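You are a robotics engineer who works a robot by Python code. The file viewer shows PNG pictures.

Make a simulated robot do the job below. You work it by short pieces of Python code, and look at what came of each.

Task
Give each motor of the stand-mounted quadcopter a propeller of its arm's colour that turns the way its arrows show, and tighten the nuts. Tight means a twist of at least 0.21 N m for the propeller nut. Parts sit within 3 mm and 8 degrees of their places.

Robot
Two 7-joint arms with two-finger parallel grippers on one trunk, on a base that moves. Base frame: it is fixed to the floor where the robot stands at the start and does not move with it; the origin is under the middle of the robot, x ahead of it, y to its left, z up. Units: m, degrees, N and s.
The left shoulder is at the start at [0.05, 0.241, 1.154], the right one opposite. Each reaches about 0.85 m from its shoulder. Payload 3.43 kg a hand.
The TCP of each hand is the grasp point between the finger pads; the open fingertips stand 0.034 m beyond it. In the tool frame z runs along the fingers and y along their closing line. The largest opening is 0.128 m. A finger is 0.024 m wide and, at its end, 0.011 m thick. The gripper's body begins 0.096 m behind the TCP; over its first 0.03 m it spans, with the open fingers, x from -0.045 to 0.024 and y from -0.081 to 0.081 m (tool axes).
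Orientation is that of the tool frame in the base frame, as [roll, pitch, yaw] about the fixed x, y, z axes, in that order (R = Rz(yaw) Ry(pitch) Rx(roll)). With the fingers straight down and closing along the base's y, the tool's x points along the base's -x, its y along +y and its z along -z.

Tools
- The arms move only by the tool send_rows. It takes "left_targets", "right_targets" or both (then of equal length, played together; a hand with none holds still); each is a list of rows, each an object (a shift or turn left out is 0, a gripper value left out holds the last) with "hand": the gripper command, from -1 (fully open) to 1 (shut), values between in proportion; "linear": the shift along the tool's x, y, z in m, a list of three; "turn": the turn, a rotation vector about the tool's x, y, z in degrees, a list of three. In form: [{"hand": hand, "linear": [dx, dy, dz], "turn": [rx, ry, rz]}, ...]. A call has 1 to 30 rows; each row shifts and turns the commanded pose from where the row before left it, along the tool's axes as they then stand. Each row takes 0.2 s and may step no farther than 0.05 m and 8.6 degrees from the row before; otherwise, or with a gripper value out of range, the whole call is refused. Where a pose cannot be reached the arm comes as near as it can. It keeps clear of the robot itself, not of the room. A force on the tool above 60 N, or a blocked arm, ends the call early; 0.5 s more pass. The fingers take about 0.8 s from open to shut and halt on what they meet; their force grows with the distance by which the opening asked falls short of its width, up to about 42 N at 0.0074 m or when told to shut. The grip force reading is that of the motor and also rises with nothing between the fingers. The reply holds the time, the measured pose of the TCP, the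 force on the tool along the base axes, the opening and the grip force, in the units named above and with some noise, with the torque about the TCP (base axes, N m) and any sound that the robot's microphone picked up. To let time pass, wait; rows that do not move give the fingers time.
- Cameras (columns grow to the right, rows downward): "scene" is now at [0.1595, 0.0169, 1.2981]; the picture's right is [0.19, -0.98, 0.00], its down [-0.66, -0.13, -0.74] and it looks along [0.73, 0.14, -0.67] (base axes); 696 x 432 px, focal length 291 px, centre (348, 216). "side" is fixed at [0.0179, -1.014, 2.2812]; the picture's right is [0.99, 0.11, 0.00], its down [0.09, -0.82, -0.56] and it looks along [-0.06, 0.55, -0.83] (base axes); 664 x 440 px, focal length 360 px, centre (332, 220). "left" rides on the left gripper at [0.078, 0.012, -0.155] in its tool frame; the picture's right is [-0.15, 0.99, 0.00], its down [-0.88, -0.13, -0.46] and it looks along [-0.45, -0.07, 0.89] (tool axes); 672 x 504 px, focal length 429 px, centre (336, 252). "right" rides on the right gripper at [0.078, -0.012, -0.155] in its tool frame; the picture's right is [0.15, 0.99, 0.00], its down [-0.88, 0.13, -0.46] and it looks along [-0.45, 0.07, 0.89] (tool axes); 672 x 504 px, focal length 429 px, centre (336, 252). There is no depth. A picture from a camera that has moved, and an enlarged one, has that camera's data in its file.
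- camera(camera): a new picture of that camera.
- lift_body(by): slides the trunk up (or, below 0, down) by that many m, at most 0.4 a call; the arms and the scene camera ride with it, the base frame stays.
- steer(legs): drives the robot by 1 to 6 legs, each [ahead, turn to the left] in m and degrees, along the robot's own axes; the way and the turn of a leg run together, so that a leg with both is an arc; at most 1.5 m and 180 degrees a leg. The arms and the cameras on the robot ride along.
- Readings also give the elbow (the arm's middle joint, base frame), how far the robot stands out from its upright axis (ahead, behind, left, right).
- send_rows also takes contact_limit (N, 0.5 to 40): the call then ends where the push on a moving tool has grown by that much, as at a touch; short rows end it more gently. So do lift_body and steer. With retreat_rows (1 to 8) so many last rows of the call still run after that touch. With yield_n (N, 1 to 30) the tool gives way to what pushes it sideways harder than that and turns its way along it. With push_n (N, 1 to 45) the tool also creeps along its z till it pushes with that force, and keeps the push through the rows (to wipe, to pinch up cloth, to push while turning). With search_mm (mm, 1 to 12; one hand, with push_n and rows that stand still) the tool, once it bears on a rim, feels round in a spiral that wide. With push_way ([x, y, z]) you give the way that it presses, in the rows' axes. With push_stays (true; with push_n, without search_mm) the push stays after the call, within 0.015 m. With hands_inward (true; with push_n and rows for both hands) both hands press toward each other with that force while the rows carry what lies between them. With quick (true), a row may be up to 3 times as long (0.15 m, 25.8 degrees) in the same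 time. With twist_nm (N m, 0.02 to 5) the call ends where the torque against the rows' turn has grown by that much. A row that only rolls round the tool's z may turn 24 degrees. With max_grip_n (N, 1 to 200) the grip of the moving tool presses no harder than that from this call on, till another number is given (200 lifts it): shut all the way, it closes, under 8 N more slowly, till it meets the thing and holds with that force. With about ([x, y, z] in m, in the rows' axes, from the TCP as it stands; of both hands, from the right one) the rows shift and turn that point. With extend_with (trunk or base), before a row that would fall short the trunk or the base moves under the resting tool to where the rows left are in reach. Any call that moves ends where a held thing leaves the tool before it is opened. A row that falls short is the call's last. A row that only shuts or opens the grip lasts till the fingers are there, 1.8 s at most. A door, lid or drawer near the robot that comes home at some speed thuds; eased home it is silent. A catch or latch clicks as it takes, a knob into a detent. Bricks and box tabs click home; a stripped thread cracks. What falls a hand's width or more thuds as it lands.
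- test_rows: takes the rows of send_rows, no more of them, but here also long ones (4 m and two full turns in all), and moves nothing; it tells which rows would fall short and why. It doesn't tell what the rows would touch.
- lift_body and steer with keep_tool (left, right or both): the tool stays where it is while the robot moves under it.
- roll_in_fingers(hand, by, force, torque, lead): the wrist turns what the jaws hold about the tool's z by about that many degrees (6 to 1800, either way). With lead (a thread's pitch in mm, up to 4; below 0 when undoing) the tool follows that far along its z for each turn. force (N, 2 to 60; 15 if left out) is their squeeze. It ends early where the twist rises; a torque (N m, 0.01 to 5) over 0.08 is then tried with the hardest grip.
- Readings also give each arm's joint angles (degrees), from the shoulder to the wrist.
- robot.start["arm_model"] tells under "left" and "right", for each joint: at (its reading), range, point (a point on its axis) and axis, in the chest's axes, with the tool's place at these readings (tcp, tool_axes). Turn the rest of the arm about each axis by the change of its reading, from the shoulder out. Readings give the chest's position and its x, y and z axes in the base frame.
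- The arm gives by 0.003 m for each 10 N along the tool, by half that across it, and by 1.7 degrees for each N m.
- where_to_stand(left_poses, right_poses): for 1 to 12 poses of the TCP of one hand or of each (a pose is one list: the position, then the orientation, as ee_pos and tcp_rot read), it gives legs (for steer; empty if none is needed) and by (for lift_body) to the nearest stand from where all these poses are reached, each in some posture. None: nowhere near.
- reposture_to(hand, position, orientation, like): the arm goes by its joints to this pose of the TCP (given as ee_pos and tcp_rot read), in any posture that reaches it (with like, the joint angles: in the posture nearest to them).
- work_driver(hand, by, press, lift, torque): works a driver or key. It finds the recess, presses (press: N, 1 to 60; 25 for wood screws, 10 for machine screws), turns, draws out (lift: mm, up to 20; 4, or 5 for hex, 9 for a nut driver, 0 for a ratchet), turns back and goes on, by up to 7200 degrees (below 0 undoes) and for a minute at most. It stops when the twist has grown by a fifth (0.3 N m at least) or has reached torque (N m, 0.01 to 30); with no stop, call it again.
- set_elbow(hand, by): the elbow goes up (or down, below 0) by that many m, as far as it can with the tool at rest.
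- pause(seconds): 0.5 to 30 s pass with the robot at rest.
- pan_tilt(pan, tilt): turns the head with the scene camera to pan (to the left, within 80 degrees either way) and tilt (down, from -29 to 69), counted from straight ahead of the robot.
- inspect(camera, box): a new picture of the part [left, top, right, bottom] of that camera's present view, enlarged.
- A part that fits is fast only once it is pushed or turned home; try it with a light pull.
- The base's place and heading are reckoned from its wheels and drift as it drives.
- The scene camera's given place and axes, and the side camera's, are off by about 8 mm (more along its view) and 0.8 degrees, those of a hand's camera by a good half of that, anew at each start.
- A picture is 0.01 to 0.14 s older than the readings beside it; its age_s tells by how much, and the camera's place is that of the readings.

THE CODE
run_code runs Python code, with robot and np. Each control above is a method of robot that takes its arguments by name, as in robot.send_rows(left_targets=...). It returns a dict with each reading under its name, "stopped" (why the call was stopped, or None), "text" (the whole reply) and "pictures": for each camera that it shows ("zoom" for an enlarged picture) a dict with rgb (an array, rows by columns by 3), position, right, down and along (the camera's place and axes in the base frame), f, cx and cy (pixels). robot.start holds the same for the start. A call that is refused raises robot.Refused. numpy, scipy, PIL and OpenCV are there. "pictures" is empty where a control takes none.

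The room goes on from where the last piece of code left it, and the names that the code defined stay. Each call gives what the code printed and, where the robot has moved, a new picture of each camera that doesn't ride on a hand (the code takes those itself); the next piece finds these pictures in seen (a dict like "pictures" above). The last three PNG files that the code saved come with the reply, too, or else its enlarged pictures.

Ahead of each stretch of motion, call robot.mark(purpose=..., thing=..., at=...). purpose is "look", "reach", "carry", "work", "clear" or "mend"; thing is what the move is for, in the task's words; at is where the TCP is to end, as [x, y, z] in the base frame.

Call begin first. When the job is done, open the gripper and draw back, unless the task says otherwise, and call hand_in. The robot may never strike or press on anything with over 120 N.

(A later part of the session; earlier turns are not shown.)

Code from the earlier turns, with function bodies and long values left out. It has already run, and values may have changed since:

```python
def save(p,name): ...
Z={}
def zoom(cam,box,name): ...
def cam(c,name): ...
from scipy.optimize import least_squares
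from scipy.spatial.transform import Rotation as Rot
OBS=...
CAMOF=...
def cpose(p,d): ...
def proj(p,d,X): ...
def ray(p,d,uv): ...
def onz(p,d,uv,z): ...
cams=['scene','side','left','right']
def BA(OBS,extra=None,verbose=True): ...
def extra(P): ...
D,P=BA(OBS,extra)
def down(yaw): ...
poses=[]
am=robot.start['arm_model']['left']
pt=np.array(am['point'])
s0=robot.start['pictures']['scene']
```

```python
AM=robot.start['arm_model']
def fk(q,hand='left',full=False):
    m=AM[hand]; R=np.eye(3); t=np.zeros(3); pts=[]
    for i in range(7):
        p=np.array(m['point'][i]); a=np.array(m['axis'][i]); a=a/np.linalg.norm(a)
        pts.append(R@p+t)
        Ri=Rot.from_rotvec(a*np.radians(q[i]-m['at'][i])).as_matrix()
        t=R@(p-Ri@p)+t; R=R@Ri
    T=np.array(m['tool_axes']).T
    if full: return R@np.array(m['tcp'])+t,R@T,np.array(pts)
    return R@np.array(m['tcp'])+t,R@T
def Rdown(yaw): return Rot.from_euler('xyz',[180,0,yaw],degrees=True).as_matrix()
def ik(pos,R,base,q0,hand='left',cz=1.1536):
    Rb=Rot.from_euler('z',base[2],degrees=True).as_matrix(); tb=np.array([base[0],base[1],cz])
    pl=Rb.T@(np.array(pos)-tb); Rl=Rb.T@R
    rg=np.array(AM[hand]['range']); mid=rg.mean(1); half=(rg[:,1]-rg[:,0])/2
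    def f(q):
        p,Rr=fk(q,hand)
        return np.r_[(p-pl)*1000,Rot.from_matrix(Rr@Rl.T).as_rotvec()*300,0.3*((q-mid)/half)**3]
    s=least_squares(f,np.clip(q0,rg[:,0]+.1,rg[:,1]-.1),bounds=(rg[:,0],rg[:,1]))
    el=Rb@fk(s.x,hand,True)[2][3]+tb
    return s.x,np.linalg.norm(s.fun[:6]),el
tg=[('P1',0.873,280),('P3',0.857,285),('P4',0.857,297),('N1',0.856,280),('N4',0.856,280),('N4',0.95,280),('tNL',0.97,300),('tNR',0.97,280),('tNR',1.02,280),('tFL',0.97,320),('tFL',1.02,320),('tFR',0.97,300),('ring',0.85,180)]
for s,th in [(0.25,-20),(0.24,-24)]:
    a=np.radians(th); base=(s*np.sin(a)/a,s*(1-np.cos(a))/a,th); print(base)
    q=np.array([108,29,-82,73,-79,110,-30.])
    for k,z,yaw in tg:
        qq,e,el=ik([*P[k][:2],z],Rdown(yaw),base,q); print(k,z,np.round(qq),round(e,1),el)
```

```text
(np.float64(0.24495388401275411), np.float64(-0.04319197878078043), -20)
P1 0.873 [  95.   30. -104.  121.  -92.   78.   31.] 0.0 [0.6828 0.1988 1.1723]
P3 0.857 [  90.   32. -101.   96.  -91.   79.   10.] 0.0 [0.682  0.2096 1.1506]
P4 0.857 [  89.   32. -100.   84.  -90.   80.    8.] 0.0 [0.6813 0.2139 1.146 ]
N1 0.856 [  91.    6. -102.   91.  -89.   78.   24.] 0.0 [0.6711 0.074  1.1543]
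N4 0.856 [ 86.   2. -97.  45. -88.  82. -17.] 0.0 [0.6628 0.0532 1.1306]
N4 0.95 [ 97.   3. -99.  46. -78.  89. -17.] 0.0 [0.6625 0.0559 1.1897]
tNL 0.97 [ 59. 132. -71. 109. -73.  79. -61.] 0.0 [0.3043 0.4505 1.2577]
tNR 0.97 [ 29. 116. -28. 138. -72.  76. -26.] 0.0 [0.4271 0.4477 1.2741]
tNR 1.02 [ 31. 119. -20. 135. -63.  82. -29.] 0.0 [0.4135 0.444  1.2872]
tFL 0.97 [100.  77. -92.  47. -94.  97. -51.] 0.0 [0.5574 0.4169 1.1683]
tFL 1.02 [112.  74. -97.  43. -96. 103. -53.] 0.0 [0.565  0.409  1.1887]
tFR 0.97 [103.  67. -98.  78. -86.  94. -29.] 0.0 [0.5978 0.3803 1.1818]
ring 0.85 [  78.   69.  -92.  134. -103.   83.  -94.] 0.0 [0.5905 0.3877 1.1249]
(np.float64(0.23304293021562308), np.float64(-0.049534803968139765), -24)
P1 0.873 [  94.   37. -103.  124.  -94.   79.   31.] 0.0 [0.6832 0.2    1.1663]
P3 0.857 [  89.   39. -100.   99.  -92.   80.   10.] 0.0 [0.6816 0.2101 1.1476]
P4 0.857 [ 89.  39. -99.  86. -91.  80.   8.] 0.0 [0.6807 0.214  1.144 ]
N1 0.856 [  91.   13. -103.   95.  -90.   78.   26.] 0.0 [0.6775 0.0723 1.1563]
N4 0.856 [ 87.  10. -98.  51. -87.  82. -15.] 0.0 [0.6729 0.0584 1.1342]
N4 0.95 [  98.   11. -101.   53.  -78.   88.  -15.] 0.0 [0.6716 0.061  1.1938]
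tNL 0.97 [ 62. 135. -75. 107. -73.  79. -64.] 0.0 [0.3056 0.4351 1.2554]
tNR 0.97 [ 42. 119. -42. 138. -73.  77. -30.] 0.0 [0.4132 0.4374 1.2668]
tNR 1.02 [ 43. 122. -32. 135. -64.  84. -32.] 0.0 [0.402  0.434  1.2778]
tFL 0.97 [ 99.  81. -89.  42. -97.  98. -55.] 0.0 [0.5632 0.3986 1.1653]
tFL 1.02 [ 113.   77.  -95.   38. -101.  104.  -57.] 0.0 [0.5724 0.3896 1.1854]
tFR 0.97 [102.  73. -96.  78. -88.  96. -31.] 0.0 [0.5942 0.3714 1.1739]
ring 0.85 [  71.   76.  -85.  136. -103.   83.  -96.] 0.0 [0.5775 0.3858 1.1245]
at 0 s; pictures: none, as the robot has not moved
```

```python
LAST={}
def show(r,h='left'):
    LAST['r']=r
    print('t',r.get('clock'),'stopped:',r['stopped'],'| pos',r[h+'_ee_pos'],'rot',r[h+'_tcp_rot'],'F',r[h+'_wrist_force'],'T',r[h+'_wrist_torque'],'open',r[h+'_opening'],'grip',r[h+'_grip_force'],'q',r[h+'_joint angles'])
    return r
robot.mark(purpose='reach',thing='propellers on the board',at=[0.79,-0.05,1.116])
r=robot.steer(legs=[[0.245,-20.0]]); print(r['text']); LAST['r']=r
r=robot.camera(camera='left'); print(r['text']); print(r.keys())
Z['l1']=r['pictures']['left']; save(Z['l1'],'l1.png')
cam('right','r1')
```

```text
clock: 2.1
left_ee_pos: [0.7941, -0.0489, 1.1163]
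left_tcp_rot: [-180.0, 0.0, 160.1]
left_wrist_force: [0.1, 0.3, 0.0]
left_wrist_torque: [0.01, 0.03, 0.01]
left_opening: 0.128
left_grip_force: 0.0
left_joint angles: [107.9, 28.9, -81.7, 72.7, -79.3, 110.6, -133.1]
left_elbow: [0.6651, 0.2008, 1.2425]
right_ee_pos: [0.5727, -0.3321, 1.1918]
right_tcp_rot: [179.8, 0.0, 159.9]
right_wrist_force: [-0.9, -0.9, 0.6]
right_wrist_torque: [0.01, -0.01, 0.0]
right_opening: 0.1279
right_grip_force: 0.0
right_joint angles: [119.6, 33.3, -79.4, 90.0, -62.8, 115.1, -114.5]
right_elbow: [0.3738, -0.5097, 1.292]
trunk travel left (down, up): [-0.325, 0.076]
robot x, y, heading: [0.2387, -0.0396, -19.6]
stands out: [0.57, 0.28, 0.441, 0.462]
chest position: [0.2401, -0.0433, 1.1534]
chest axes: [[0.9401, -0.341, -0.0004], [0.341, 0.9401, 0.0002], [0.0003, -0.0003, 1.0]]
head pan, tilt: [10.7, 42.4]
taken
dict_keys(['stopped', 'text', 'taken', 'pictures'])
r1 {'position': array([ 0.495 , -0.3168,  1.345 ]), 'right': array([0.202 , 0.9794, 0.0019]), 'down': array([ 0.8713, -0.1806,  0.4562]), 'along': array([ 0.4471, -0.0905, -0.8899]), 'f': 429.2, 'cx': 336.0, 'cy': 252.0, 'age_s': 0.023}
at 2 s; pictures: scene, side, l1.png, r1.png
```

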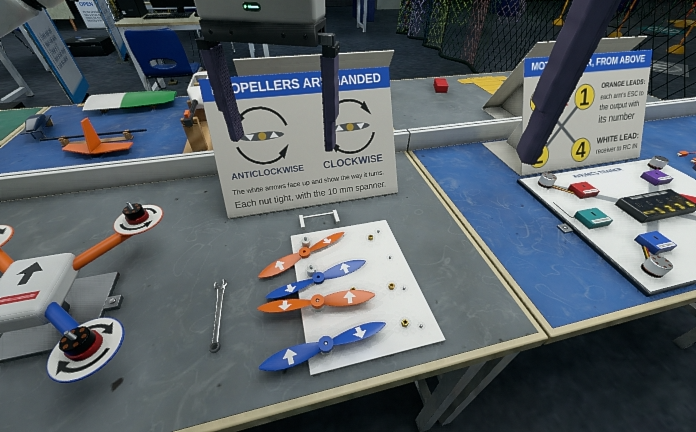

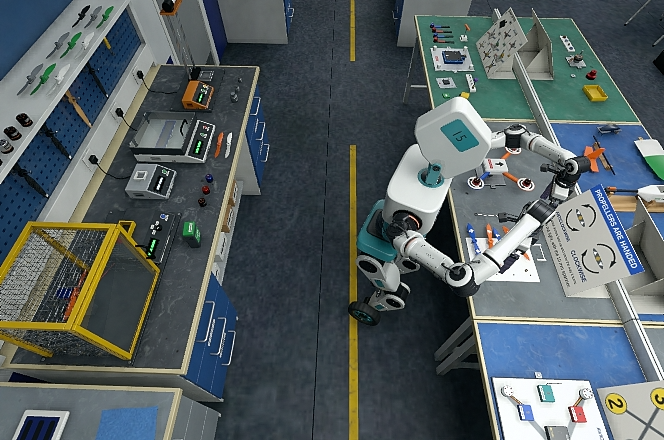

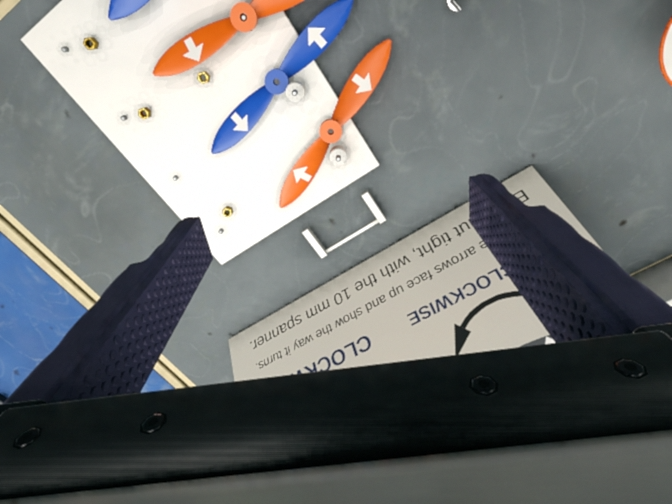

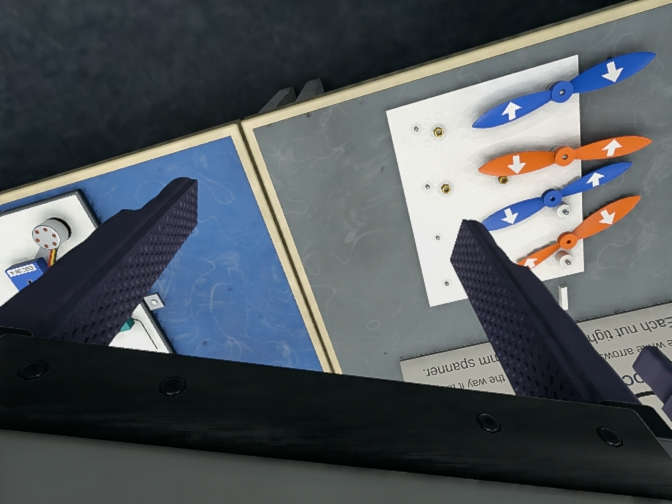

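```python
Z['s1']=seen['scene']
zoom('left',[10,0,400,280],'l1_board')
zoom('scene',[250,215,455,380],'s1_board')
zoom('right',[380,45,665,310],'r1_board')
```

```text
l1_board (504, 672, 3) {'position': array([ 0.7254, -0.0115,  1.2695]), 'right': array([ 0.475,  0.88 , -0.001]), 'down': array([ 0.7838, -0.4226,  0.4552]), 'along': array([ 0.4001, -0.2169, -0.8904]), 'f': 739.6, 'cx': 561.7, 'cy': 434.2, 'age_s': 0.044}
s1_board (432, 696, 3) {'position': array([ 0.3963, -0.0811,  1.298 ]), 'right': array([-0.1606, -0.987 , -0.0003]), 'down': array([-0.6659,  0.1085, -0.7381]), 'along': array([ 0.7286, -0.1183, -0.6747]), 'f': 760.7, 'cx': 336.2, 'cy': 2.6, 'age_s': 0.021}
r1_board (504, 672, 3) {'position': array([ 0.495 , -0.3168,  1.345 ]), 'right': array([0.202 , 0.9794, 0.0019]), 'down': array([ 0.8713, -0.1806,  0.4562]), 'along': array([ 0.4471, -0.0905, -0.8899]), 'f': 816.3, 'cx': 33.0, 'cy': 393.7, 'age_s': 0.023}
at 2 s; pictures: l1_board.png, s1_board.png, r1_board.png
```

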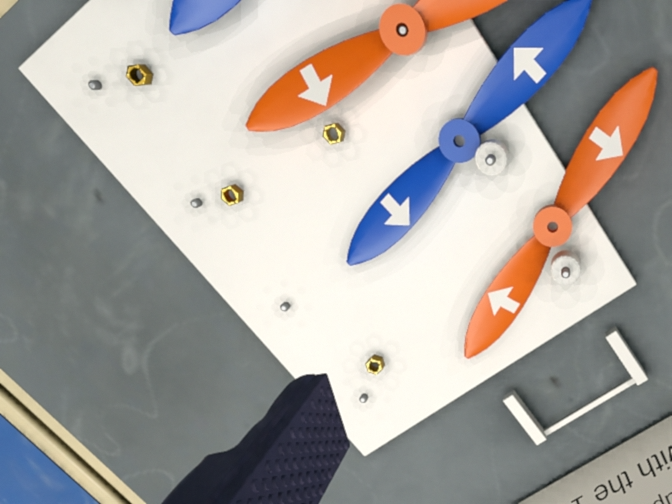

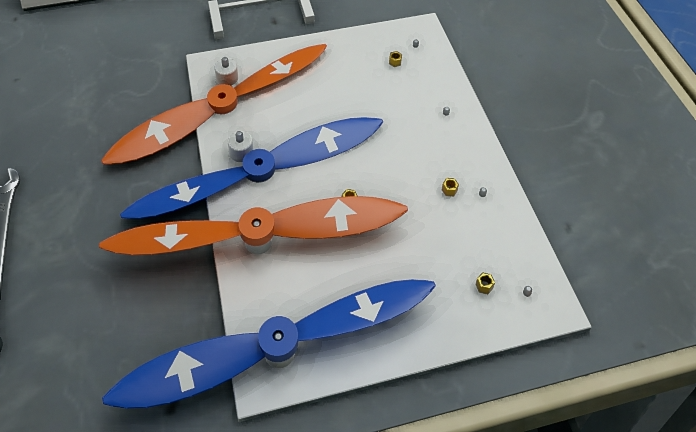

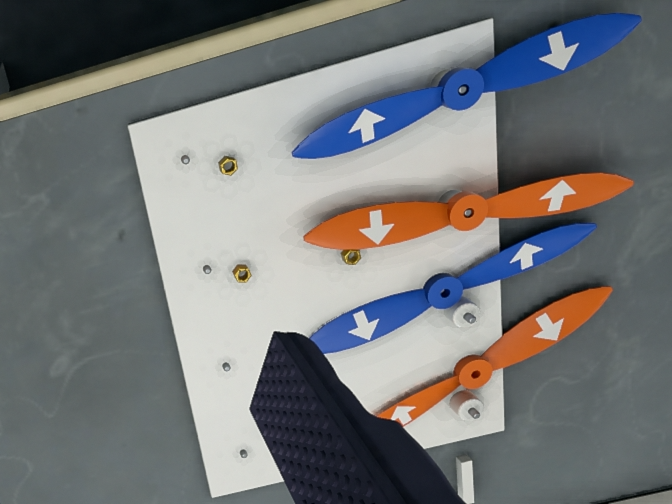

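```python
zoom('scene',[35,310,151,385],'s1_NR')
zoom('scene',[80,180,196,252],'s1_FR')
zoom('scene',[160,272,276,358],'s1_sp')
```

```text
s1_NR (432, 696, 3) {'position': array([ 0.3963, -0.0811,  1.298 ]), 'right': array([-0.1606, -0.987 , -0.0003]), 'down': array([-0.6659,  0.1085, -0.7381]), 'along': array([ 0.7286, -0.1183, -0.6747]), 'f': 1673.6, 'cx': 1816.8, 'cy': -541.4, 'age_s': 0.021}
s1_FR (432, 696, 3) {'position': array([ 0.3963, -0.0811,  1.298 ]), 'right': array([-0.1606, -0.987 , -0.0003]), 'down': array([-0.6659,  0.1085, -0.7381]), 'along': array([ 0.7286, -0.1183, -0.6747]), 'f': 1743.4, 'cx': 1608.0, 'cy': 216.0, 'age_s': 0.021}
s1_sp (432, 696, 3) {'position': array([ 0.3963, -0.0811,  1.298 ]), 'right': array([-0.1606, -0.987 , -0.0003]), 'down': array([-0.6659,  0.1085, -0.7381]), 'along': array([ 0.7286, -0.1183, -0.6747]), 'f': 1459.6, 'cx': 1001.0, 'cy': -281.3, 'age_s': 0.021}
at 2 s; pictures: s1_NR.png, s1_FR.png, s1_sp.png
```

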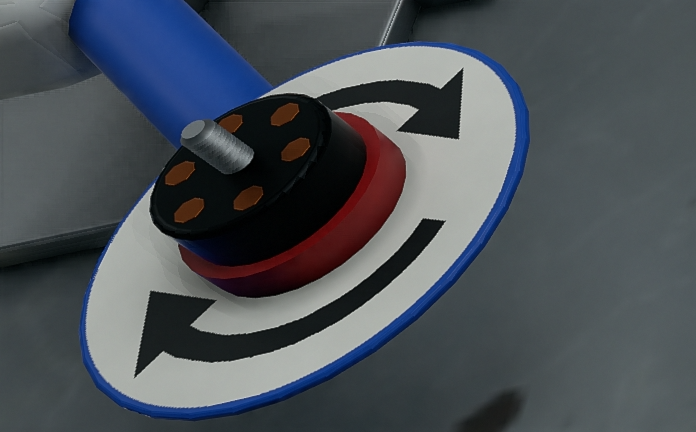

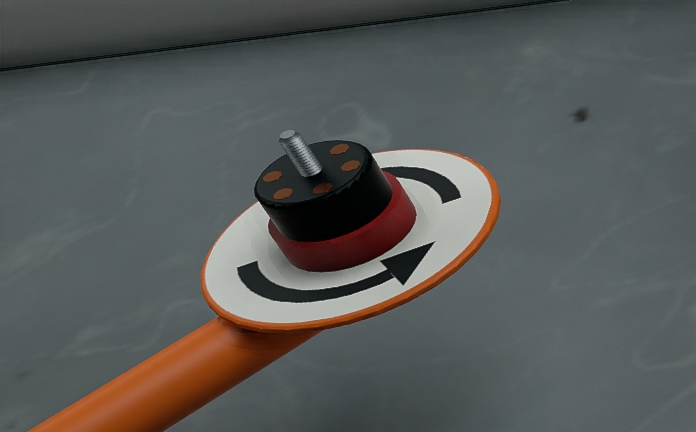

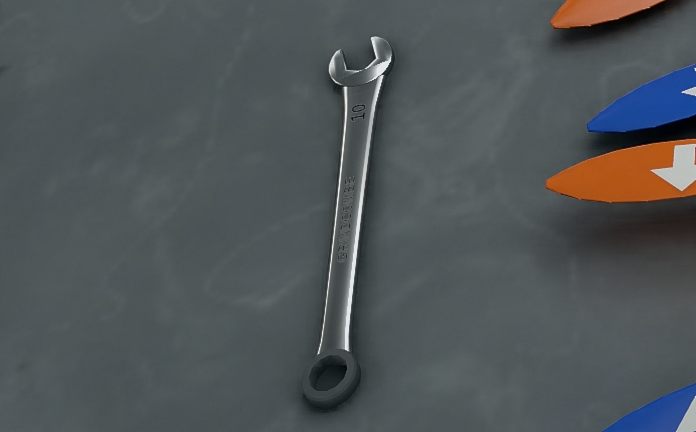

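```python
OBS['l1_board']=dict(P2=(402,29),P3=(459,141),P4=(552,227),peg3=(490,160),peg4=(565,273),N1=(137,74),N2=(231,195),N3=(333,134),N4=(374,366),pin1=(93,84),pin2=(195,203),pin3=(284,307),pin4=(363,399),cNR=(19,68),cFR=(365,456),cFL=(636,284),P1R=(171,33),P2R=(248,128),P3R=(348,263),P4R=(468,357),P4L=(655,69))
OBS['s1_board']=dict(P1=(278,336),P2=(256,223),P3=(258,161),P4=(221,95),peg3=(239,134),peg4=(225,60),N1=(486,280),N2=(451,183),N4=(396,56),pin1=(529,289),pin2=(484,190),pin3=(447,109),pin4=(417,41),cNL=(237,418),cNR=(591,327),cFR=(436,13),cFL=(187,54),P1L=(103,402),P1R=(435,283),P2L=(99,245),P2R=(408,208),P3L=(121,215),P3R=(383,121),P4L=(102,162),P4R=(326,45))
OBS['r1_board']=dict(P1=(463,90),P2=(469,213),P3=(445,293),P4=(475,374),peg3=(473,319),peg4=(476,414),N1=(228,166),N2=(242,274),N3=(352,258),pin1=(185,160),pin2=(207,270),pin3=(227,368),pin4=(244,455),cNR=(128,125),cNL=(493,18),cFL=(504,431),cFR=(212,497),P1R=(292,154),P1L=(641,18),P2R=(304,238),P2L=(634,182),P3L=(596,226),P4L=(612,289))
OBS['s1_NR']=dict(tNR=(193,129),bNR=(238,160))
OBS['s1_FR']=dict(tFR=(287,134),bFR=(311,169))
OBS['s1_sp']=dict(ring=(328,374))
CAMOF.update(l1_board='left',s1_board='scene',r1_board='right',s1_NR='scene',s1_FR='scene',s1_sp='scene')
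OLD={k for k in OBS if k[:2] not in('l1','s1','r1')}
def shot(im): 
    p=Z[im]; return CAMOF[im]+str(np.round(p['position'],4))+str(np.round(p['right'],3))
from scipy.sparse import lil_matrix
def BA2(extra=None,verbose=True,sig=1.0):
    names=sorted({k for o in OBS.values() for k in o})
    shots=sorted({shot(i) for i in OBS}); ns=len(shots); si={i:shots.index(shot(i)) for i in OBS}
    X0=[P[n] if n in P else onz(Z[[i for i in OBS if n in OBS[i]][0]],D[CAMOF[[i for i in OBS if n in OBS[i]][0]]],OBS[[i for i in OBS if n in OBS[i]][0]][n],0.9) for n in names]
    o0=27+6*ns
    x0=np.r_[np.ravel([D[c] for c in cams]),np.zeros(3),np.zeros(6*ns),np.ravel(X0)]
    def un(x):
        return {c:x[6*i:6*i+6] for i,c in enumerate(cams)},x[24:27],x[27:o0].reshape(-1,6),{n:x[o0+3*i:o0+3*i+3] for i,n in enumerate(names)}
    def resid(x,det=False):
        Dd,g,S,Pp=un(x); r=[]; dd={}
        Rg=Rot.from_euler('z',g[2]).as_matrix(); c0=np.array([0.7,0,0])
        for im,o in OBS.items():
            ks=list(o); X=np.array([Pp[k] for k in ks])
            if im in OLD: X=(X-c0)@Rg.T+c0+np.r_[g[:2],0]
            e=(proj(Z[im],Dd[CAMOF[im]]+S[si[im]],X)-np.array([o[k] for k in ks])-0.5)
            dd[im]=dict(zip(ks,np.round(e,1).tolist()))
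            r+=list((e/max(sig,sig*Z[im]['f']/1500)).ravel())
        if det: return dd
        for c in cams:
            s=1 if c in('scene','side') else 0.55
            r+=list(Dd[c][:3]/(np.array([0.005,0.005,0.012])*s))+list(Dd[c][3:]/(np.radians(0.5)*s))
        r+=list(g/np.array([0.01,0.01,0.01]))
        r+=list((S/np.r_[[0.0004]*3,[np.radians(0.05)]*3]).ravel())
        if extra: r+=extra(Pp)
        return np.array(r)
    s=least_squares(resid,x0,loss='soft_l1',x_scale=0.001,max_nfev=40)
    Dd,g,S,Pp=un(s.x)
    if verbose:
        print('cost',s.cost,len(s.fun),'g',g)
        for c in cams: print(c,Dd[c][:3]*1000,np.degrees(Dd[c][3:]))
        for i,sh in enumerate(shots): print(sh,S[i,:3]*1000,np.degrees(S[i,3:]))
        for n in names: print(n,Pp[n])
        for im,o in resid(s.x,True).items():
            bad={k:v for k,v in o.items() if np.hypot(*v)>2.2}
            if bad: print(im,bad)
    return Dd,Pp,{im:S[si[im]] for im in OBS}
def extra2(P):
    r=extra(P)
    s=[np.linalg.norm(P['t'+a]-P['t'+b]) for a,b in [('NL','NR'),('NR','FR'),('FR','FL'),('FL','NL')]]
    r+=[(x-np.mean(s))/0.0003 for x in s]
    r.append((np.linalg.norm(P['tNL']-P['tFR'])-np.linalg.norm(P['tNR']-P['tFL']))/0.0003)
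    return r
import time; t=time.time()
D,P,SS=BA2(extra2); print(time.time()-t)
print(np.linalg.norm(P['tNL']-P['tFR']),np.linalg.norm(P['pin4']-P['pin1'])/3)
r=robot.test_rows(left_targets=[{'linear':[0,0,0]}]); print(r['text'])
```

```text
cost 57.90586579722255 453 g [-0.0031 -0.0002 -0.0027]
scene [-1.3703  3.2141 16.431 ] [-0.3035  0.2901 -0.3466]
side [ 2.108   0.8634 -8.8143] [ 0.3216  0.3037 -0.1061]
left [-1.2099  1.2655 -0.7568] [ 0.2805 -0.0502  0.3463]
right [ 1.4636 -0.8537 -3.7614] [-0.0509 -0.0128 -0.4175]
left[ 0.7254 -0.0115  1.2695][ 0.475  0.88  -0.001] [-0.0558  0.061  -0.2126] [-0.011  -0.0179  0.0205]
left[0.445  0.1927 1.2714][0.146 0.989 0.001] [ 0.0319 -0.0362  0.2086] [ 0.0184  0.016  -0.0122]
right[ 0.3331 -0.1719  1.3458][-0.144  0.99   0.002] [ 0.0833 -0.0162 -0.0709] [-0.0061  0.0161  0.0054]
right[ 0.495  -0.3168  1.345 ][0.202 0.979 0.002] [-0.0547 -0.0011  0.0585] [ 0.0044 -0.0166 -0.0135]
scene[ 0.3963 -0.0811  1.298 ][-0.161 -0.987 -0.   ] [-0.0985  0.2318  0.2482] [-0.0179 -0.0083 -0.0257]
scene[0.1595 0.0169 1.2981][ 0.186 -0.983  0.   ] [ 0.0893 -0.2062 -0.2311] [0.0149 0.011  0.0218]
side[ 0.0179 -1.014   2.2812][0.994 0.112 0.   ] [ 0.0124  0.0054 -0.0079] [ 0.0027  0.0026 -0.001 ]
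N1 [ 0.622  -0.2162  0.8277]
N2 [ 0.6949 -0.2134  0.8277]
N3 [ 0.6969 -0.1419  0.8278]
N4 [ 0.8217 -0.2022  0.8278]
P1 [ 0.6001 -0.0827  0.8458]
P1L [0.5813 0.0159 0.8417]
P1R [ 0.6187 -0.1812  0.8413]
P2 [ 0.6748 -0.0763  0.8458]
P2L [0.6762 0.0237 0.8427]
P2R [ 0.6728 -0.1765  0.8416]
P3 [ 0.7335 -0.0819  0.8297]
P3L [0.7071 0.0147 0.8257]
P3R [ 0.7599 -0.1786  0.8248]
P4 [ 0.7995 -0.0592  0.8299]
P4L [0.754  0.0299 0.8255]
P4R [ 0.8464 -0.1478  0.8237]
bFL [0.8471 0.4936 0.9276]
bFR [0.8678 0.2451 0.9276]
bNL [0.5987 0.4729 0.9276]
bNR [0.6192 0.2243 0.9275]
bolt [0.7408 0.2782 0.8266]
cFL [ 0.8573 -0.0315  0.8195]
cFR [ 0.8753 -0.2503  0.8194]
cNL [ 0.5683 -0.0546  0.8194]
cNR [ 0.5866 -0.2742  0.8194]
peg3 [ 0.7496 -0.0699  0.8433]
peg4 [ 0.8241 -0.0637  0.8433]
pin1 [ 0.6135 -0.2421  0.8251]
pin2 [ 0.6882 -0.2358  0.8251]
pin3 [ 0.7629 -0.2296  0.8251]
pin4 [ 0.8379 -0.2234  0.8251]
ring [0.6325 0.0913 0.8227]
tFL [0.8471 0.4936 0.9417]
tFR [0.8678 0.2451 0.9417]
tNL [0.5987 0.4729 0.9418]
tNR [0.6193 0.2244 0.9418]
z_quad {'tNR': [-0.6, -3.0]}
zs_quad {'tFR': [0.1, -2.9]}
l0_board {'P1L': [-0.0, -2.5]}
l0_mot {'bNR': [-0.2, 2.7]}
7.334289789199829
0.3525555014801312 0.0750741042135633
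every row is in reach
at 2 s; pictures: scene, side
```

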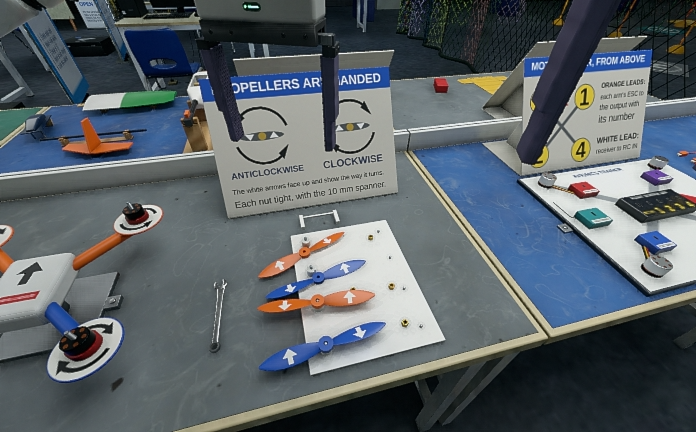

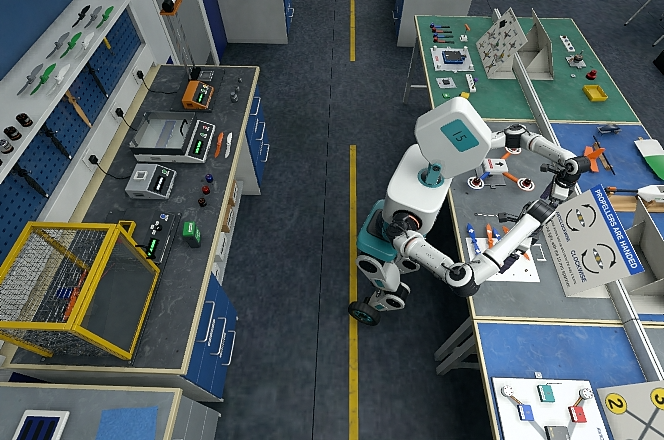

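```python
TIP=0.034
def meas(r,h='left'): return np.array(r[h+'_ee_pos'],float),Rot.from_euler('xyz',r[h+'_tcp_rot'],degrees=True).as_matrix()
def hv(w): return float(np.clip(1-2*w/0.128,-1,1))
CMD={h:meas(LAST['r'],h) for h in('left','right')}
YAW={'left':160.1,'right':159.9}
def torows(poses,start,hands=None):
    p0,R0=start; rows=[]
    for i,(p,R) in enumerate(poses):
        row={'linear':[float(v) for v in R0.T@(p-p0)],'turn':[float(v) for v in Rot.from_matrix(R0.T@R).as_rotvec(degrees=True)]}
        if hands is not None and hands[i] is not None: row['hand']=float(hands[i])
        rows.append(row); p0,R0=p,R
    return rows
def curve(pts,rad=0.06):
    pts=[np.array(p,float) for p in pts]; out=[pts[0]]
    for i in range(1,len(pts)-1):
        a,b,c=pts[i-1],pts[i],pts[i+1]; la,lc=np.linalg.norm(b-a),np.linalg.norm(c-b)
        ra=min(rad,la*(0.5 if i>1 else 0.8)); rc=min(rad,lc*(0.5 if i<len(pts)-2 else 0.8))
        A=b+(a-b)/la*ra; C=b+(c-b)/lc*rc
        out+=[(1-t)**2*A+2*t*(1-t)*b+t*t*C for t in np.linspace(0,1,15)]
    out.append(pts[-1]); out=np.array(out)
    s=np.r_[0,np.cumsum(np.linalg.norm(np.diff(out,axis=0),axis=1)+1e-9)]
    return (lambda u: np.array([np.interp(u*s[-1],s,out[:,k]) for k in range(3)])),s[-1]
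def prof(n):
    v=np.ones(n); k=min(3,n//3)
    for i in range(k): v[i]=v[-1-i]=(i+1)/(k+1)
    return np.cumsum(v)/v.sum()
def plan(h,pts,yaw=None,vmax=0.045,n=None,rad=0.06,turn=(0,1),Rend=None):
    p0,R0=CMD[h]; y0=YAW[h]; yaw=y0 if yaw is None else yaw
    f,L=curve([p0]+list(pts),rad)
    e0=Rot.from_matrix(Rdown(y0).T@R0).as_rotvec()
    e1=np.zeros(3) if Rend is None else Rot.from_matrix(Rdown(yaw).T@Rend).as_rotvec()
    for m in ([n] if n else range(1,80)):
        u=prof(m); w=np.clip((u-turn[0])/(turn[1]-turn[0]),0,1)
        if n or (np.diff(np.r_[0,u]).max()*L<=vmax and np.diff(np.r_[0,w]).max()*abs(yaw-y0)<=8.3): break
    return [(f(a),Rdown(y0+(yaw-y0)*b)@Rot.from_rotvec(e0*(1-b)+e1*b).as_matrix()) for a,b in zip(u,w)],yaw
def go(pts,yaw=None,w=None,wat=0.0,vmax=0.045,rad=0.06,turn=(0,1),still=0,test=False,Rend=None,**kw):
    poses,yaw=plan('left',pts,yaw,vmax,rad=rad,turn=turn,Rend=Rend)
    poses+= [poses[-1]]*still
    hands=[None]*len(poses)
    if w is not None: hands[min(len(poses)-1,int(wat*len(poses)))]=hv(w)
    rows=torows(poses,CMD['left'],hands)
    if test:
        print(len(rows),robot.test_rows(left_targets=rows[:30])['text']); return
    for i in range(0,len(rows),30):
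        r=robot.send_rows(left_targets=rows[i:i+30],**kw)
        if r['stopped']: break
    CMD['left']=poses[-1] if not r['stopped'] else meas(r); YAW['left']=yaw
    show(r); print('  err mm',(meas(r)[0]-poses[-1][0])*1000,'deg',Rot.from_matrix(meas(r)[1]@poses[-1][1].T).as_rotvec(degrees=True))
    return r
def pyaw(k):
    d=P[k+'L']-P[k+'R']; return np.degrees(np.arctan2(d[1],d[0]))+180
tgt=np.r_[P['P1'][:2],P['P1'][2]+TIP+0.02]
pl,yl=plan('left',[tgt+[0,0,0.07],tgt],pyaw('P1'),turn=(0,0.9),rad=0.08)
pr,yr=plan('right',[[0.41,-0.47,1.03]],159.9,n=10); pr+=[pr[-1]]*(len(pl)-10)
hl=[None]*len(pl); hl[4]=hv(0.040)
rl=torows(pl,CMD['left'],hl); rr=torows(pr,CMD['right'])
print(len(rl),robot.test_rows(left_targets=rl,right_targets=rr)['text'])
```

```text
20 every row is in reach
at 2 s; pictures: scene, side
```

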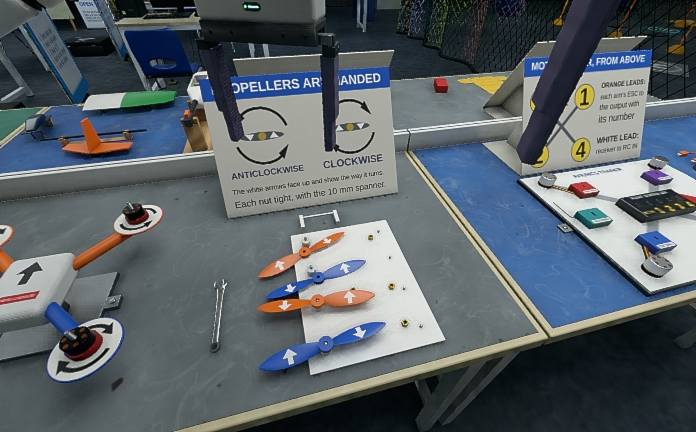

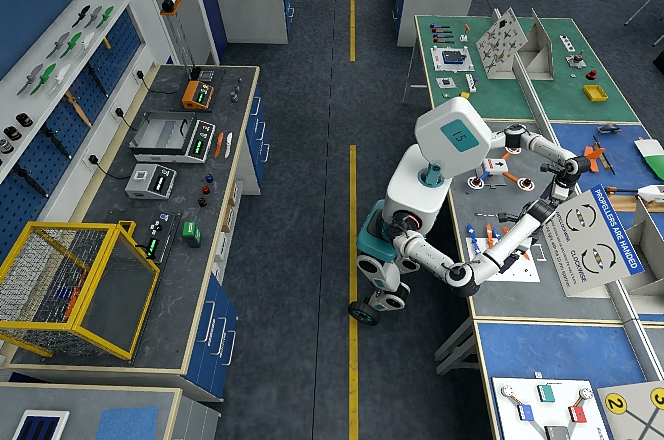

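```python
robot.mark(purpose='reach',thing='blue clockwise propeller',at=[*map(float,tgt[:2]),0.873])
r=robot.send_rows(left_targets=rl,right_targets=rr); print(r['text']); LAST['r']=r
CMD['left']=pl[-1]; YAW['left']=yl; CMD['right']=pr[-1]
print((meas(r)[0]-tgt)*1000,yl)
cam('left','l2')
zoom('left',[236,130,436,300],'l2_z')
```

```text
clock: 6.3
left_ee_pos: [0.6002, -0.0827, 0.8998]
left_tcp_rot: [-179.9, -0.2, -79.2]
left_wrist_force: [0.3, -0.8, 0.0]
left_wrist_torque: [0.05, -0.02, -0.02]
left_opening: 0.0396
left_grip_force: 0.1
left_joint angles: [105.2, 28.6, -109.5, 120.2, -84.4, 72.9, 29.2]
left_elbow: [0.6733, 0.1967, 1.2252]
right_ee_pos: [0.4094, -0.471, 1.0298]
right_tcp_rot: [179.8, 0.0, 159.9]
right_wrist_force: [0.5, 0.5, 1.0]
right_wrist_torque: [0.02, -0.02, 0.01]
right_opening: 0.1279
right_grip_force: 0.1
right_joint angles: [119.0, 83.3, -95.6, 129.2, -72.3, 105.6, -131.7]
right_elbow: [0.1448, -0.5887, 1.179]
left joints allow a turn about the tool's z of: [200.0, -140.0]
right joints allow a turn about the tool's z of: [300.0, -40.0]
trunk travel left (down, up): [-0.325, 0.076]
robot x, y, heading: [0.2392, -0.0397, -19.7]
stands out: [0.419, 0.28, 0.438, 0.61]
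chest position: [0.2405, -0.0431, 1.153]
chest axes: [[0.94, -0.3412, -0.0001], [0.3412, 0.94, 0.0], [0.0001, 0.0, 1.0]]
head pan, tilt: [10.7, 42.4]
[ 0.1421  0.0103 -0.0412] 280.7371349040679
l2 {'position': array([ 0.6043, -0.1608,  1.0534]), 'right': array([-0.9992, -0.04  , -0.0016]), 'down': array([-0.0363,  0.8912,  0.4521]), 'along': array([-0.0166,  0.4518, -0.8919]), 'f': 429.2, 'cx': 336.0, 'cy': 252.0, 'age_s': 0.025}
l2_z (504, 672, 3) {'position': array([ 0.6043, -0.1608,  1.0534]), 'right': array([-0.9992, -0.04  , -0.0016]), 'down': array([-0.0363,  0.8912,  0.4521]), 'along': array([-0.0166,  0.4518, -0.8919]), 'f': 1272.5, 'cx': 336.0, 'cy': 361.7, 'age_s': 0.025}
at 6 s; pictures: scene, side, l2.png, l2_z.png
```

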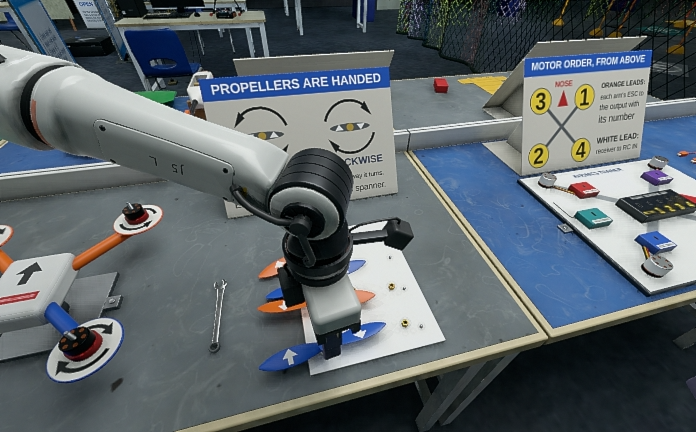

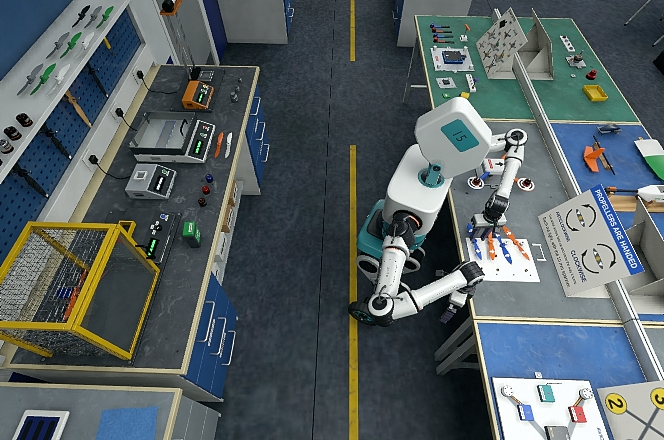

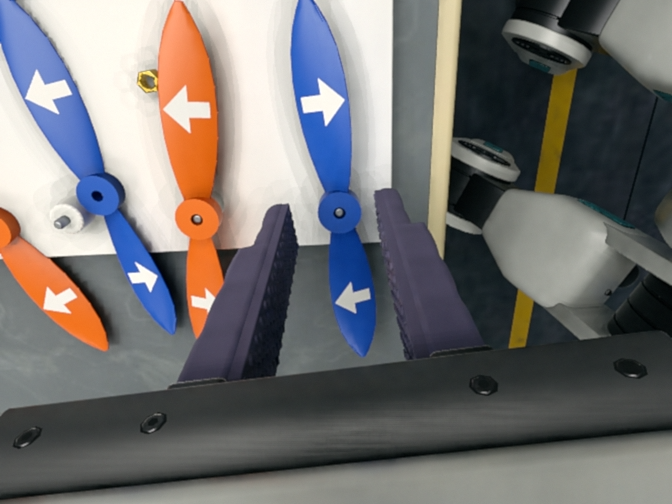

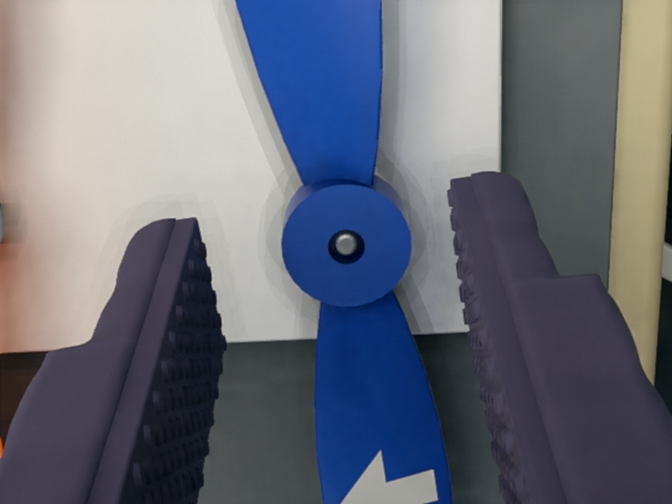

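```python
def camtool(p,r):
    t,R=meas(r); c,Rc=cpose(p,np.zeros(6))
    return R.T@(c-t),R.T@Rc
print(camtool(Z['l2'],LAST['r']))
print(camtool(Z['l0'],robot.start))
p=robot.camera(camera='left')['pictures']['left']; print(p['position'],p['along'])
r=show(robot.pause(seconds=0.5))
p=robot.camera(camera='left')['pictures']['left']; print(p['position'],p['along'])
print(camtool(p,r))
print(onz(Z['l2_z'],D['left'],(347,244.5),P['P1'][2]),P['P1'])
for k in ['P1','P2','P3','peg3','P4L','P3L','P1L','N3']: print(k,proj(Z['l2'],D['left'],P[k]))
```

```text
(array([ 0.078 ,  0.0103, -0.1533]), array([[-0.148 , -0.8807, -0.45  ],
       [ 0.989 , -0.1321, -0.0668],
       [-0.0006, -0.455 ,  0.8905]]))
(array([ 0.0773,  0.0102, -0.1555]), array([[-0.1461, -0.8804, -0.4513],
       [ 0.9893, -0.1304, -0.0659],
       [-0.0008, -0.456 ,  0.89  ]]))
[ 0.6043 -0.1608  1.0534] [-0.0166  0.4518 -0.8919]
t 6.8 stopped: None | pos [0.6001, -0.0828, 0.9001] rot [-179.9, -0.2, -79.2] F [-0.2, 0.4, 0.3] T [-0.02, -0.03, 0.0] open 0.0396 grip 0.0 q [105.2, 28.6, -109.4, 120.2, -84.4, 72.9, 29.2]
[ 0.6041 -0.1608  1.0538] [-0.0162  0.4512 -0.8922]
(array([ 0.0779,  0.0104, -0.1534]), array([[-0.1486, -0.8809, -0.4494],
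       [ 0.9889, -0.1326, -0.0671],
       [-0.0005, -0.4543,  0.8908]]))
[ 0.6007 -0.0785  0.8458] [ 0.6001 -0.0827  0.8458]
P1 [341.247  204.9029]
P2 [197.1656 211.8891]
P3 [ 96.3723 188.1563]
peg3 [ 57.7916 216.9144]
P4L [104.6761 345.4111]
P3L [171.8739 328.9639]
P1L [364.7327 351.5755]
N3 [147.3463  71.3826]
at 7 s; pictures: scene, side
```

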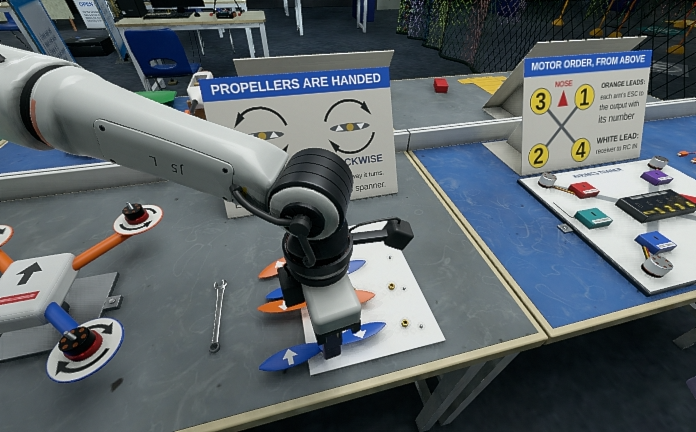

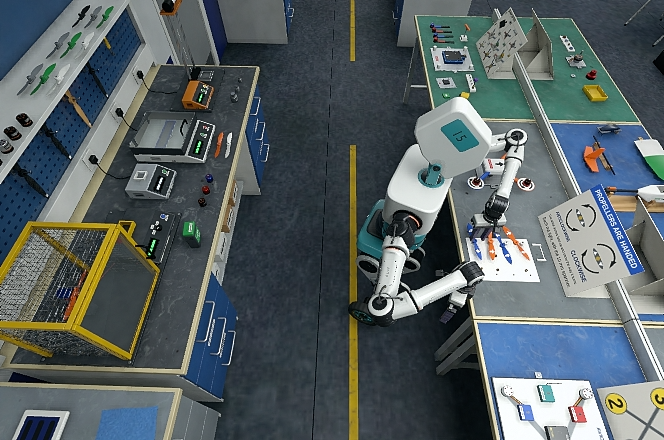

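```python
zoom('left',[0,0,300,225],'l2_a')
zoom('left',[40,160,400,380],'l2_b')
zoom('left',[255,170,415,290],'l2_c')
```

```text
l2_a (504, 672, 3) {'position': array([ 0.6041, -0.1608,  1.0538]), 'right': array([-0.9992, -0.0394, -0.0018]), 'down': array([-0.0359,  0.8916,  0.4515]), 'along': array([-0.0162,  0.4512, -0.8922]), 'f': 961.4, 'cx': 752.6, 'cy': 564.5, 'age_s': 0.037}
l2_b (504, 672, 3) {'position': array([ 0.6041, -0.1608,  1.0538]), 'right': array([-0.9992, -0.0394, -0.0018]), 'down': array([-0.0359,  0.8916,  0.4515]), 'along': array([-0.0162,  0.4512, -0.8922]), 'f': 801.2, 'cx': 552.5, 'cy': 218.4, 'age_s': 0.037}
l2_c (504, 672, 3) {'position': array([ 0.6041, -0.1608,  1.0538]), 'right': array([-0.9992, -0.0394, -0.0018]), 'down': array([-0.0359,  0.8916,  0.4515]), 'along': array([-0.0162,  0.4512, -0.8922]), 'f': 1802.7, 'cx': 340.2, 'cy': 344.4, 'age_s': 0.037}
at 7 s; pictures: l2_a.png, l2_b.png, l2_c.png
```

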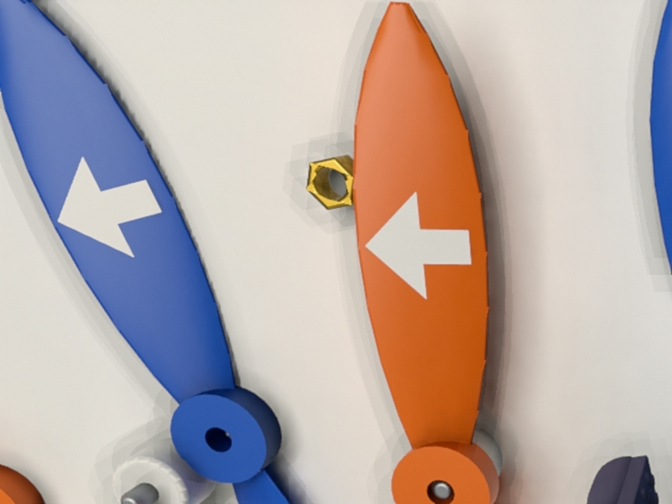

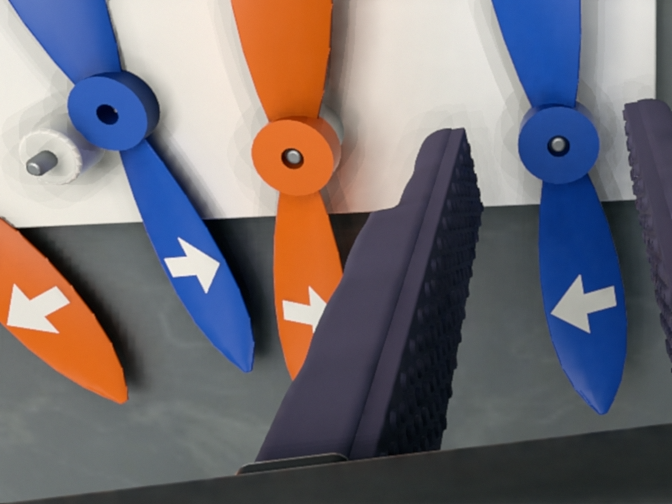

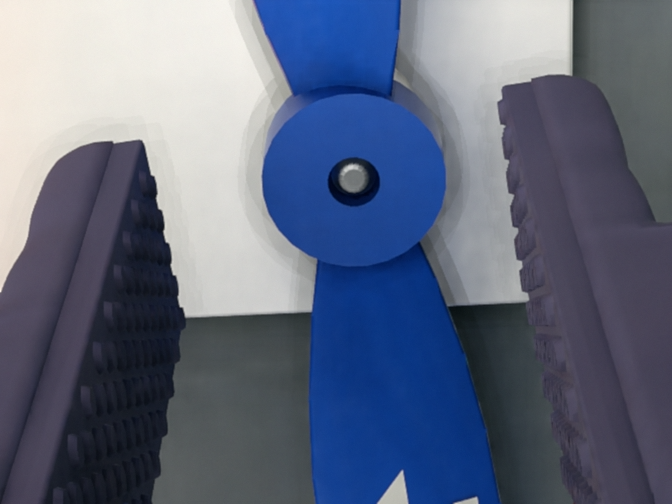

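```python
OBS['l2_a']=dict(P3=(218,440),N3=(330,184),P2R=(400,3))
OBS['l2_b']=dict(P2=(292,158),peg3=(34,168),P4L=(123,402),P3L=(249,371),P1L=(601,413))
OBS['l2_c']=dict(P1=(354,181))
for k in('l2_a','l2_b','l2_c'): CAMOF[k]='left'
import inspect as _i
D,P,SS=BA2(extra2)
t,R=meas(LAST['r'])
for sx in(1,-1):
  for sy in(-1,1):
    X=t+R@np.array([0.012*sx,sy*0.0198,0.034]); print(sx,sy,proj(Z['l2_c'],D['left'],X),proj(Z['l2_c'],np.zeros(6),X))
```

```text
cost 62.13102171259564 477 g [-0.003  -0.0009 -0.0029]
scene [-3.3321  3.2597 13.6379] [-0.2924  0.2326 -0.4042]
side [  1.4066   0.3366 -12.7526] [ 0.3573  0.2447 -0.1714]
left [ 0.7049 -0.1198 -3.6219] [ 0.2424 -0.0056  0.2967]
right [ 3.041  -1.3346 -6.2104] [-0.0619  0.0234 -0.4886]
left[ 0.6041 -0.1608  1.0538][-0.999 -0.039 -0.002] [ 0.0156 -0.0224 -0.0486] [-0.005  -0.003   0.0077]
left[ 0.7254 -0.0115  1.2695][ 0.475  0.88  -0.001] [-0.0461  0.0648 -0.1998] [-0.0092 -0.0151  0.014 ]
left[0.445  0.1927 1.2714][0.146 0.989 0.001] [ 0.0449 -0.0445  0.2554] [ 0.0219  0.0183 -0.015 ]
right[ 0.3331 -0.1719  1.3458][-0.144  0.99   0.002] [ 0.0754 -0.0169 -0.0754] [-0.006   0.014   0.0057]
right[ 0.495  -0.3168  1.345 ][0.202 0.979 0.002] [-0.031  -0.0085  0.0581] [ 0.0039 -0.0131 -0.0142]
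scene[ 0.3963 -0.0811  1.298 ][-0.161 -0.987 -0.   ] [-0.1126  0.2237  0.2469] [-0.017  -0.0107 -0.0264]
scene[0.1595 0.0169 1.2981][ 0.186 -0.983  0.   ] [ 0.0931 -0.1984 -0.2311] [0.0141 0.0129 0.0221]
side[ 0.0179 -1.014   2.2812][0.994 0.112 0.   ] [ 0.0087  0.0021 -0.0097] [ 0.0029  0.0022 -0.0016]
N1 [ 0.621  -0.2139  0.8286]
N2 [ 0.6941 -0.211   0.8286]
N3 [ 0.6961 -0.1393  0.8287]
N4 [ 0.8211 -0.1996  0.8287]
P1 [ 0.5987 -0.0802  0.8468]
P1L [0.5801 0.0186 0.8424]
P1R [ 0.6177 -0.1788  0.8422]
P2 [ 0.6738 -0.0737  0.8467]
P2L [0.6751 0.0265 0.8436]
P2R [ 0.6718 -0.174   0.8426]
P3 [ 0.7326 -0.0791  0.8307]
P3L [0.7057 0.0175 0.8265]
P3R [ 0.7592 -0.1761  0.8258]
P4 [ 0.7987 -0.0563  0.8308]
P4L [0.7529 0.033  0.8264]
P4R [ 0.8459 -0.1451  0.8246]
bFL [0.8456 0.4979 0.9286]
bFR [0.8668 0.2489 0.9287]
bNL [0.5967 0.4768 0.9286]
bNR [0.6176 0.2276 0.9285]
bolt [0.7394 0.2818 0.8276]
cFL [ 0.8566 -0.0285  0.8204]
cFR [ 0.8749 -0.2478  0.8203]
cNL [ 0.567  -0.052   0.8202]
cNR [ 0.5856 -0.2721  0.8203]
peg3 [ 0.7489 -0.0672  0.8444]
peg4 [ 0.8234 -0.0608  0.8443]
pin1 [ 0.6125 -0.2399  0.826 ]
pin2 [ 0.6874 -0.2335  0.826 ]
pin3 [ 0.7623 -0.2272  0.8261]
pin4 [ 0.8374 -0.2209  0.826 ]
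ring [0.6312 0.0943 0.8235]
tFL [0.8456 0.4979 0.9428]
tFR [0.8667 0.2488 0.9428]
tNL [0.5966 0.4768 0.9429]
tNR [0.6177 0.2277 0.9429]
z_quad {'tNR': [-0.6, -2.9]}
zs_quad {'tFR': [0.1, -2.9]}
l0_mot {'bNR': [-0.3, 2.7]}
1 -1 [153.2737 148.2165] [157.0486 134.7027]
1 1 [504.0442  96.311 ] [514.8005  83.5727]
-1 -1 [193.7648 337.1892] [197.1751 327.5008]
-1 1 [527.2129 290.2913] [536.7814 281.5153]
at 7 s; pictures: none, as the robot has not moved
```

```python
FO=[('l0_fing',0.128,1,1,(136,46)),('l0_fing',0.128,-1,1,(137,166)),('l0_board',0.128,1,-1,(503,69)),('l0_board',0.128,-1,-1,(537,172)),
    ('l2_c',0.0396,1,-1,(142,140)),('l2_c',0.0396,1,1,(503,86)),('l2_c',0.0396,-1,-1,(180,322))]
N0=dict(position=np.array([0.0777,0.011,-0.1545]),right=np.array([-0.1475,0.989,-0.0006]),down=np.array([-0.8806,-0.1315,-0.455]),along=np.array([-0.4504,-0.0666,0.8904]))
def tp(im): return dict(N0,f=Z[im]['f'],cx=Z[im]['cx'],cy=Z[im]['cy'])
def ff(x):
    r=[]
    for im,w,sx,sy,uv in FO:
        r+=list((proj(tp(im),x[:6],np.array([sx*x[7],sy*(w/2+x[6]),0.034]))-np.array(uv)-0.5)/(Z[im]['f']/800*(1 if sx>0 else 2)))
    return np.r_[r,(x[:3]-D['left'][:3])/0.0015,(x[3:6]-D['left'][3:])/np.radians(0.08),(x[6]-0.0008)/0.0005,(x[7]-0.0118)/0.0005]
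s=least_squares(ff,np.r_[D['left'],0.001,0.012],x_scale=0.001); print(s.x[:3]*1000,np.degrees(s.x[3:6]),s.x[6:],s.fun.round(1))
DT=s.x[:6]
print(cpose(N0,DT)[0])
t,R=meas(LAST['r'])
c,Rc=cpose(Z['l2_c'],D['left']); print('BA cam in tool',R.T@(c-t))
def intool(im,uv,z): return onz(tp(im),DT,np.array(uv)+0.5,z)
zh=(R.T@(P['P1']-t))[2]
for z in (zh-0.001,zh,zh+0.001): print(intool('l2_c',(354,181),z)*1000)
# apparent hub diameter
print(np.linalg.norm(intool('l2_c',(263,181),zh)-intool('l2_c',(445,181),zh)))
```

```text
[ 0.6385  0.5207 -4.6229] [ 0.2355 -0.0151  0.3046] [0.0008 0.0116] [-0.3 -0.7  0.1 -0.1 -0.6 -1.1 -0.4  0.4  0.5  0.6  0.4  1.   0.5  0.1 -0.   0.4 -0.7 -0.1 -0.1  0.1 -0.1 -0.5]
[ 0.0792  0.0119 -0.1589]
BA cam in tool [ 0.0795  0.0114 -0.1566]
[-4.0796  1.4438 52.2924]
[-4.4742  1.3944 53.2924]
[-4.8687  1.345  54.2924]
0.022955707161718453
at 7 s; pictures: none, as the robot has not moved
```

```python
p0,R0=CMD['left']
g=p0+R0@np.array([-0.0034,0.0013,0.0245])
robot.mark(purpose='reach',thing='blue clockwise propeller',at=g.tolist())
r=go([g],vmax=0.012)
r=show(robot.send_rows(left_targets=[{'hand':1.0}],max_grip_n=25))
print(r['text'])
zoom('left',[255,140,415,260],'l3_c')
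zoom('scene',[280,310,380,375],'s3')
```

```text
t 8.0 stopped: None | pos [0.5974, -0.078, 0.8747] rot [-179.9, -0.2, -79.2] F [1.0, 0.3, 0.7] T [-0.01, 0.01, -0.03] open 0.0396 grip 0.2 q [102.6, 28.4, -111.6, 120.7, -88.3, 71.0, 30.7]
  err mm [-0.7472  1.612  -0.6412] deg [-0.1778 -0.1356  0.063 ]
t 9.4 stopped: None | pos [0.5976, -0.0779, 0.8744] rot [-179.9, -0.2, -79.2] F [-0.7, -0.4, -0.4] T [-0.04, 0.02, 0.01] open 0.02 grip 25.0 q [102.6, 28.4, -111.6, 120.7, -88.3, 71.0, 30.7]
clock: 9.4
left_ee_pos: [0.5976, -0.0779, 0.8744]
left_tcp_rot: [-179.9, -0.2, -79.2]
left_wrist_force: [-0.7, -0.4, -0.4]
left_mean force: [0.18, 0.14, -0.11]
left_wrist_torque: [-0.04, 0.02, 0.01]
left_opening: 0.02
left_grip_force: 25.0
left_joint angles: [102.6, 28.4, -111.6, 120.7, -88.3, 71.0, 30.7]
left_elbow: [0.6733, 0.1969, 1.2076]
right_ee_pos: [0.4093, -0.471, 1.0298]
right_tcp_rot: [179.8, 0.0, 159.9]
right_wrist_force: [-0.8, -0.3, 0.3]
right_mean force: [0.04, 0.08, 0.03]
right_wrist_torque: [0.02, -0.01, -0.01]
right_opening: 0.1279
right_grip_force: 0.0
right_joint angles: [119.0, 83.4, -95.6, 129.2, -72.3, 105.6, -131.7]
right_elbow: [0.1448, -0.5887, 1.179]
left joints allow a turn about the tool's z of: [200.0, -140.0]
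trunk travel left (down, up): [-0.325, 0.076]
robot x, y, heading: [0.2392, -0.0397, -19.7]
stands out: [0.415, 0.28, 0.438, 0.61]
chest position: [0.2404, -0.0431, 1.153]
chest axes: [[0.94, -0.3412, 0.0], [0.3412, 0.94, 0.0], [0.0, 0.0, 1.0]]
head pan, tilt: [10.7, 42.4]
l3_c (504, 672, 3) {'position': array([ 0.6   , -0.1561,  1.0296]), 'right': array([-0.9991, -0.0413, -0.0032]), 'down': array([-0.0383,  0.891 ,  0.4524]), 'along': array([-0.0159,  0.4522, -0.8917]), 'f': 1802.7, 'cx': 340.2, 'cy': 470.4, 'age_s': 0.037}
s3 (432, 696, 3) {'position': array([ 0.3966, -0.0809,  1.2977]), 'right': array([-0.1608, -0.987 ,  0.    ]), 'down': array([-0.6656,  0.1084, -0.7384]), 'along': array([ 0.7288, -0.1187, -0.6743]), 'f': 1931.1, 'cx': 467.6, 'cy': -624.7, 'age_s': 0.014}
at 9 s; pictures: scene, side, l3_c.png, s3.png
```

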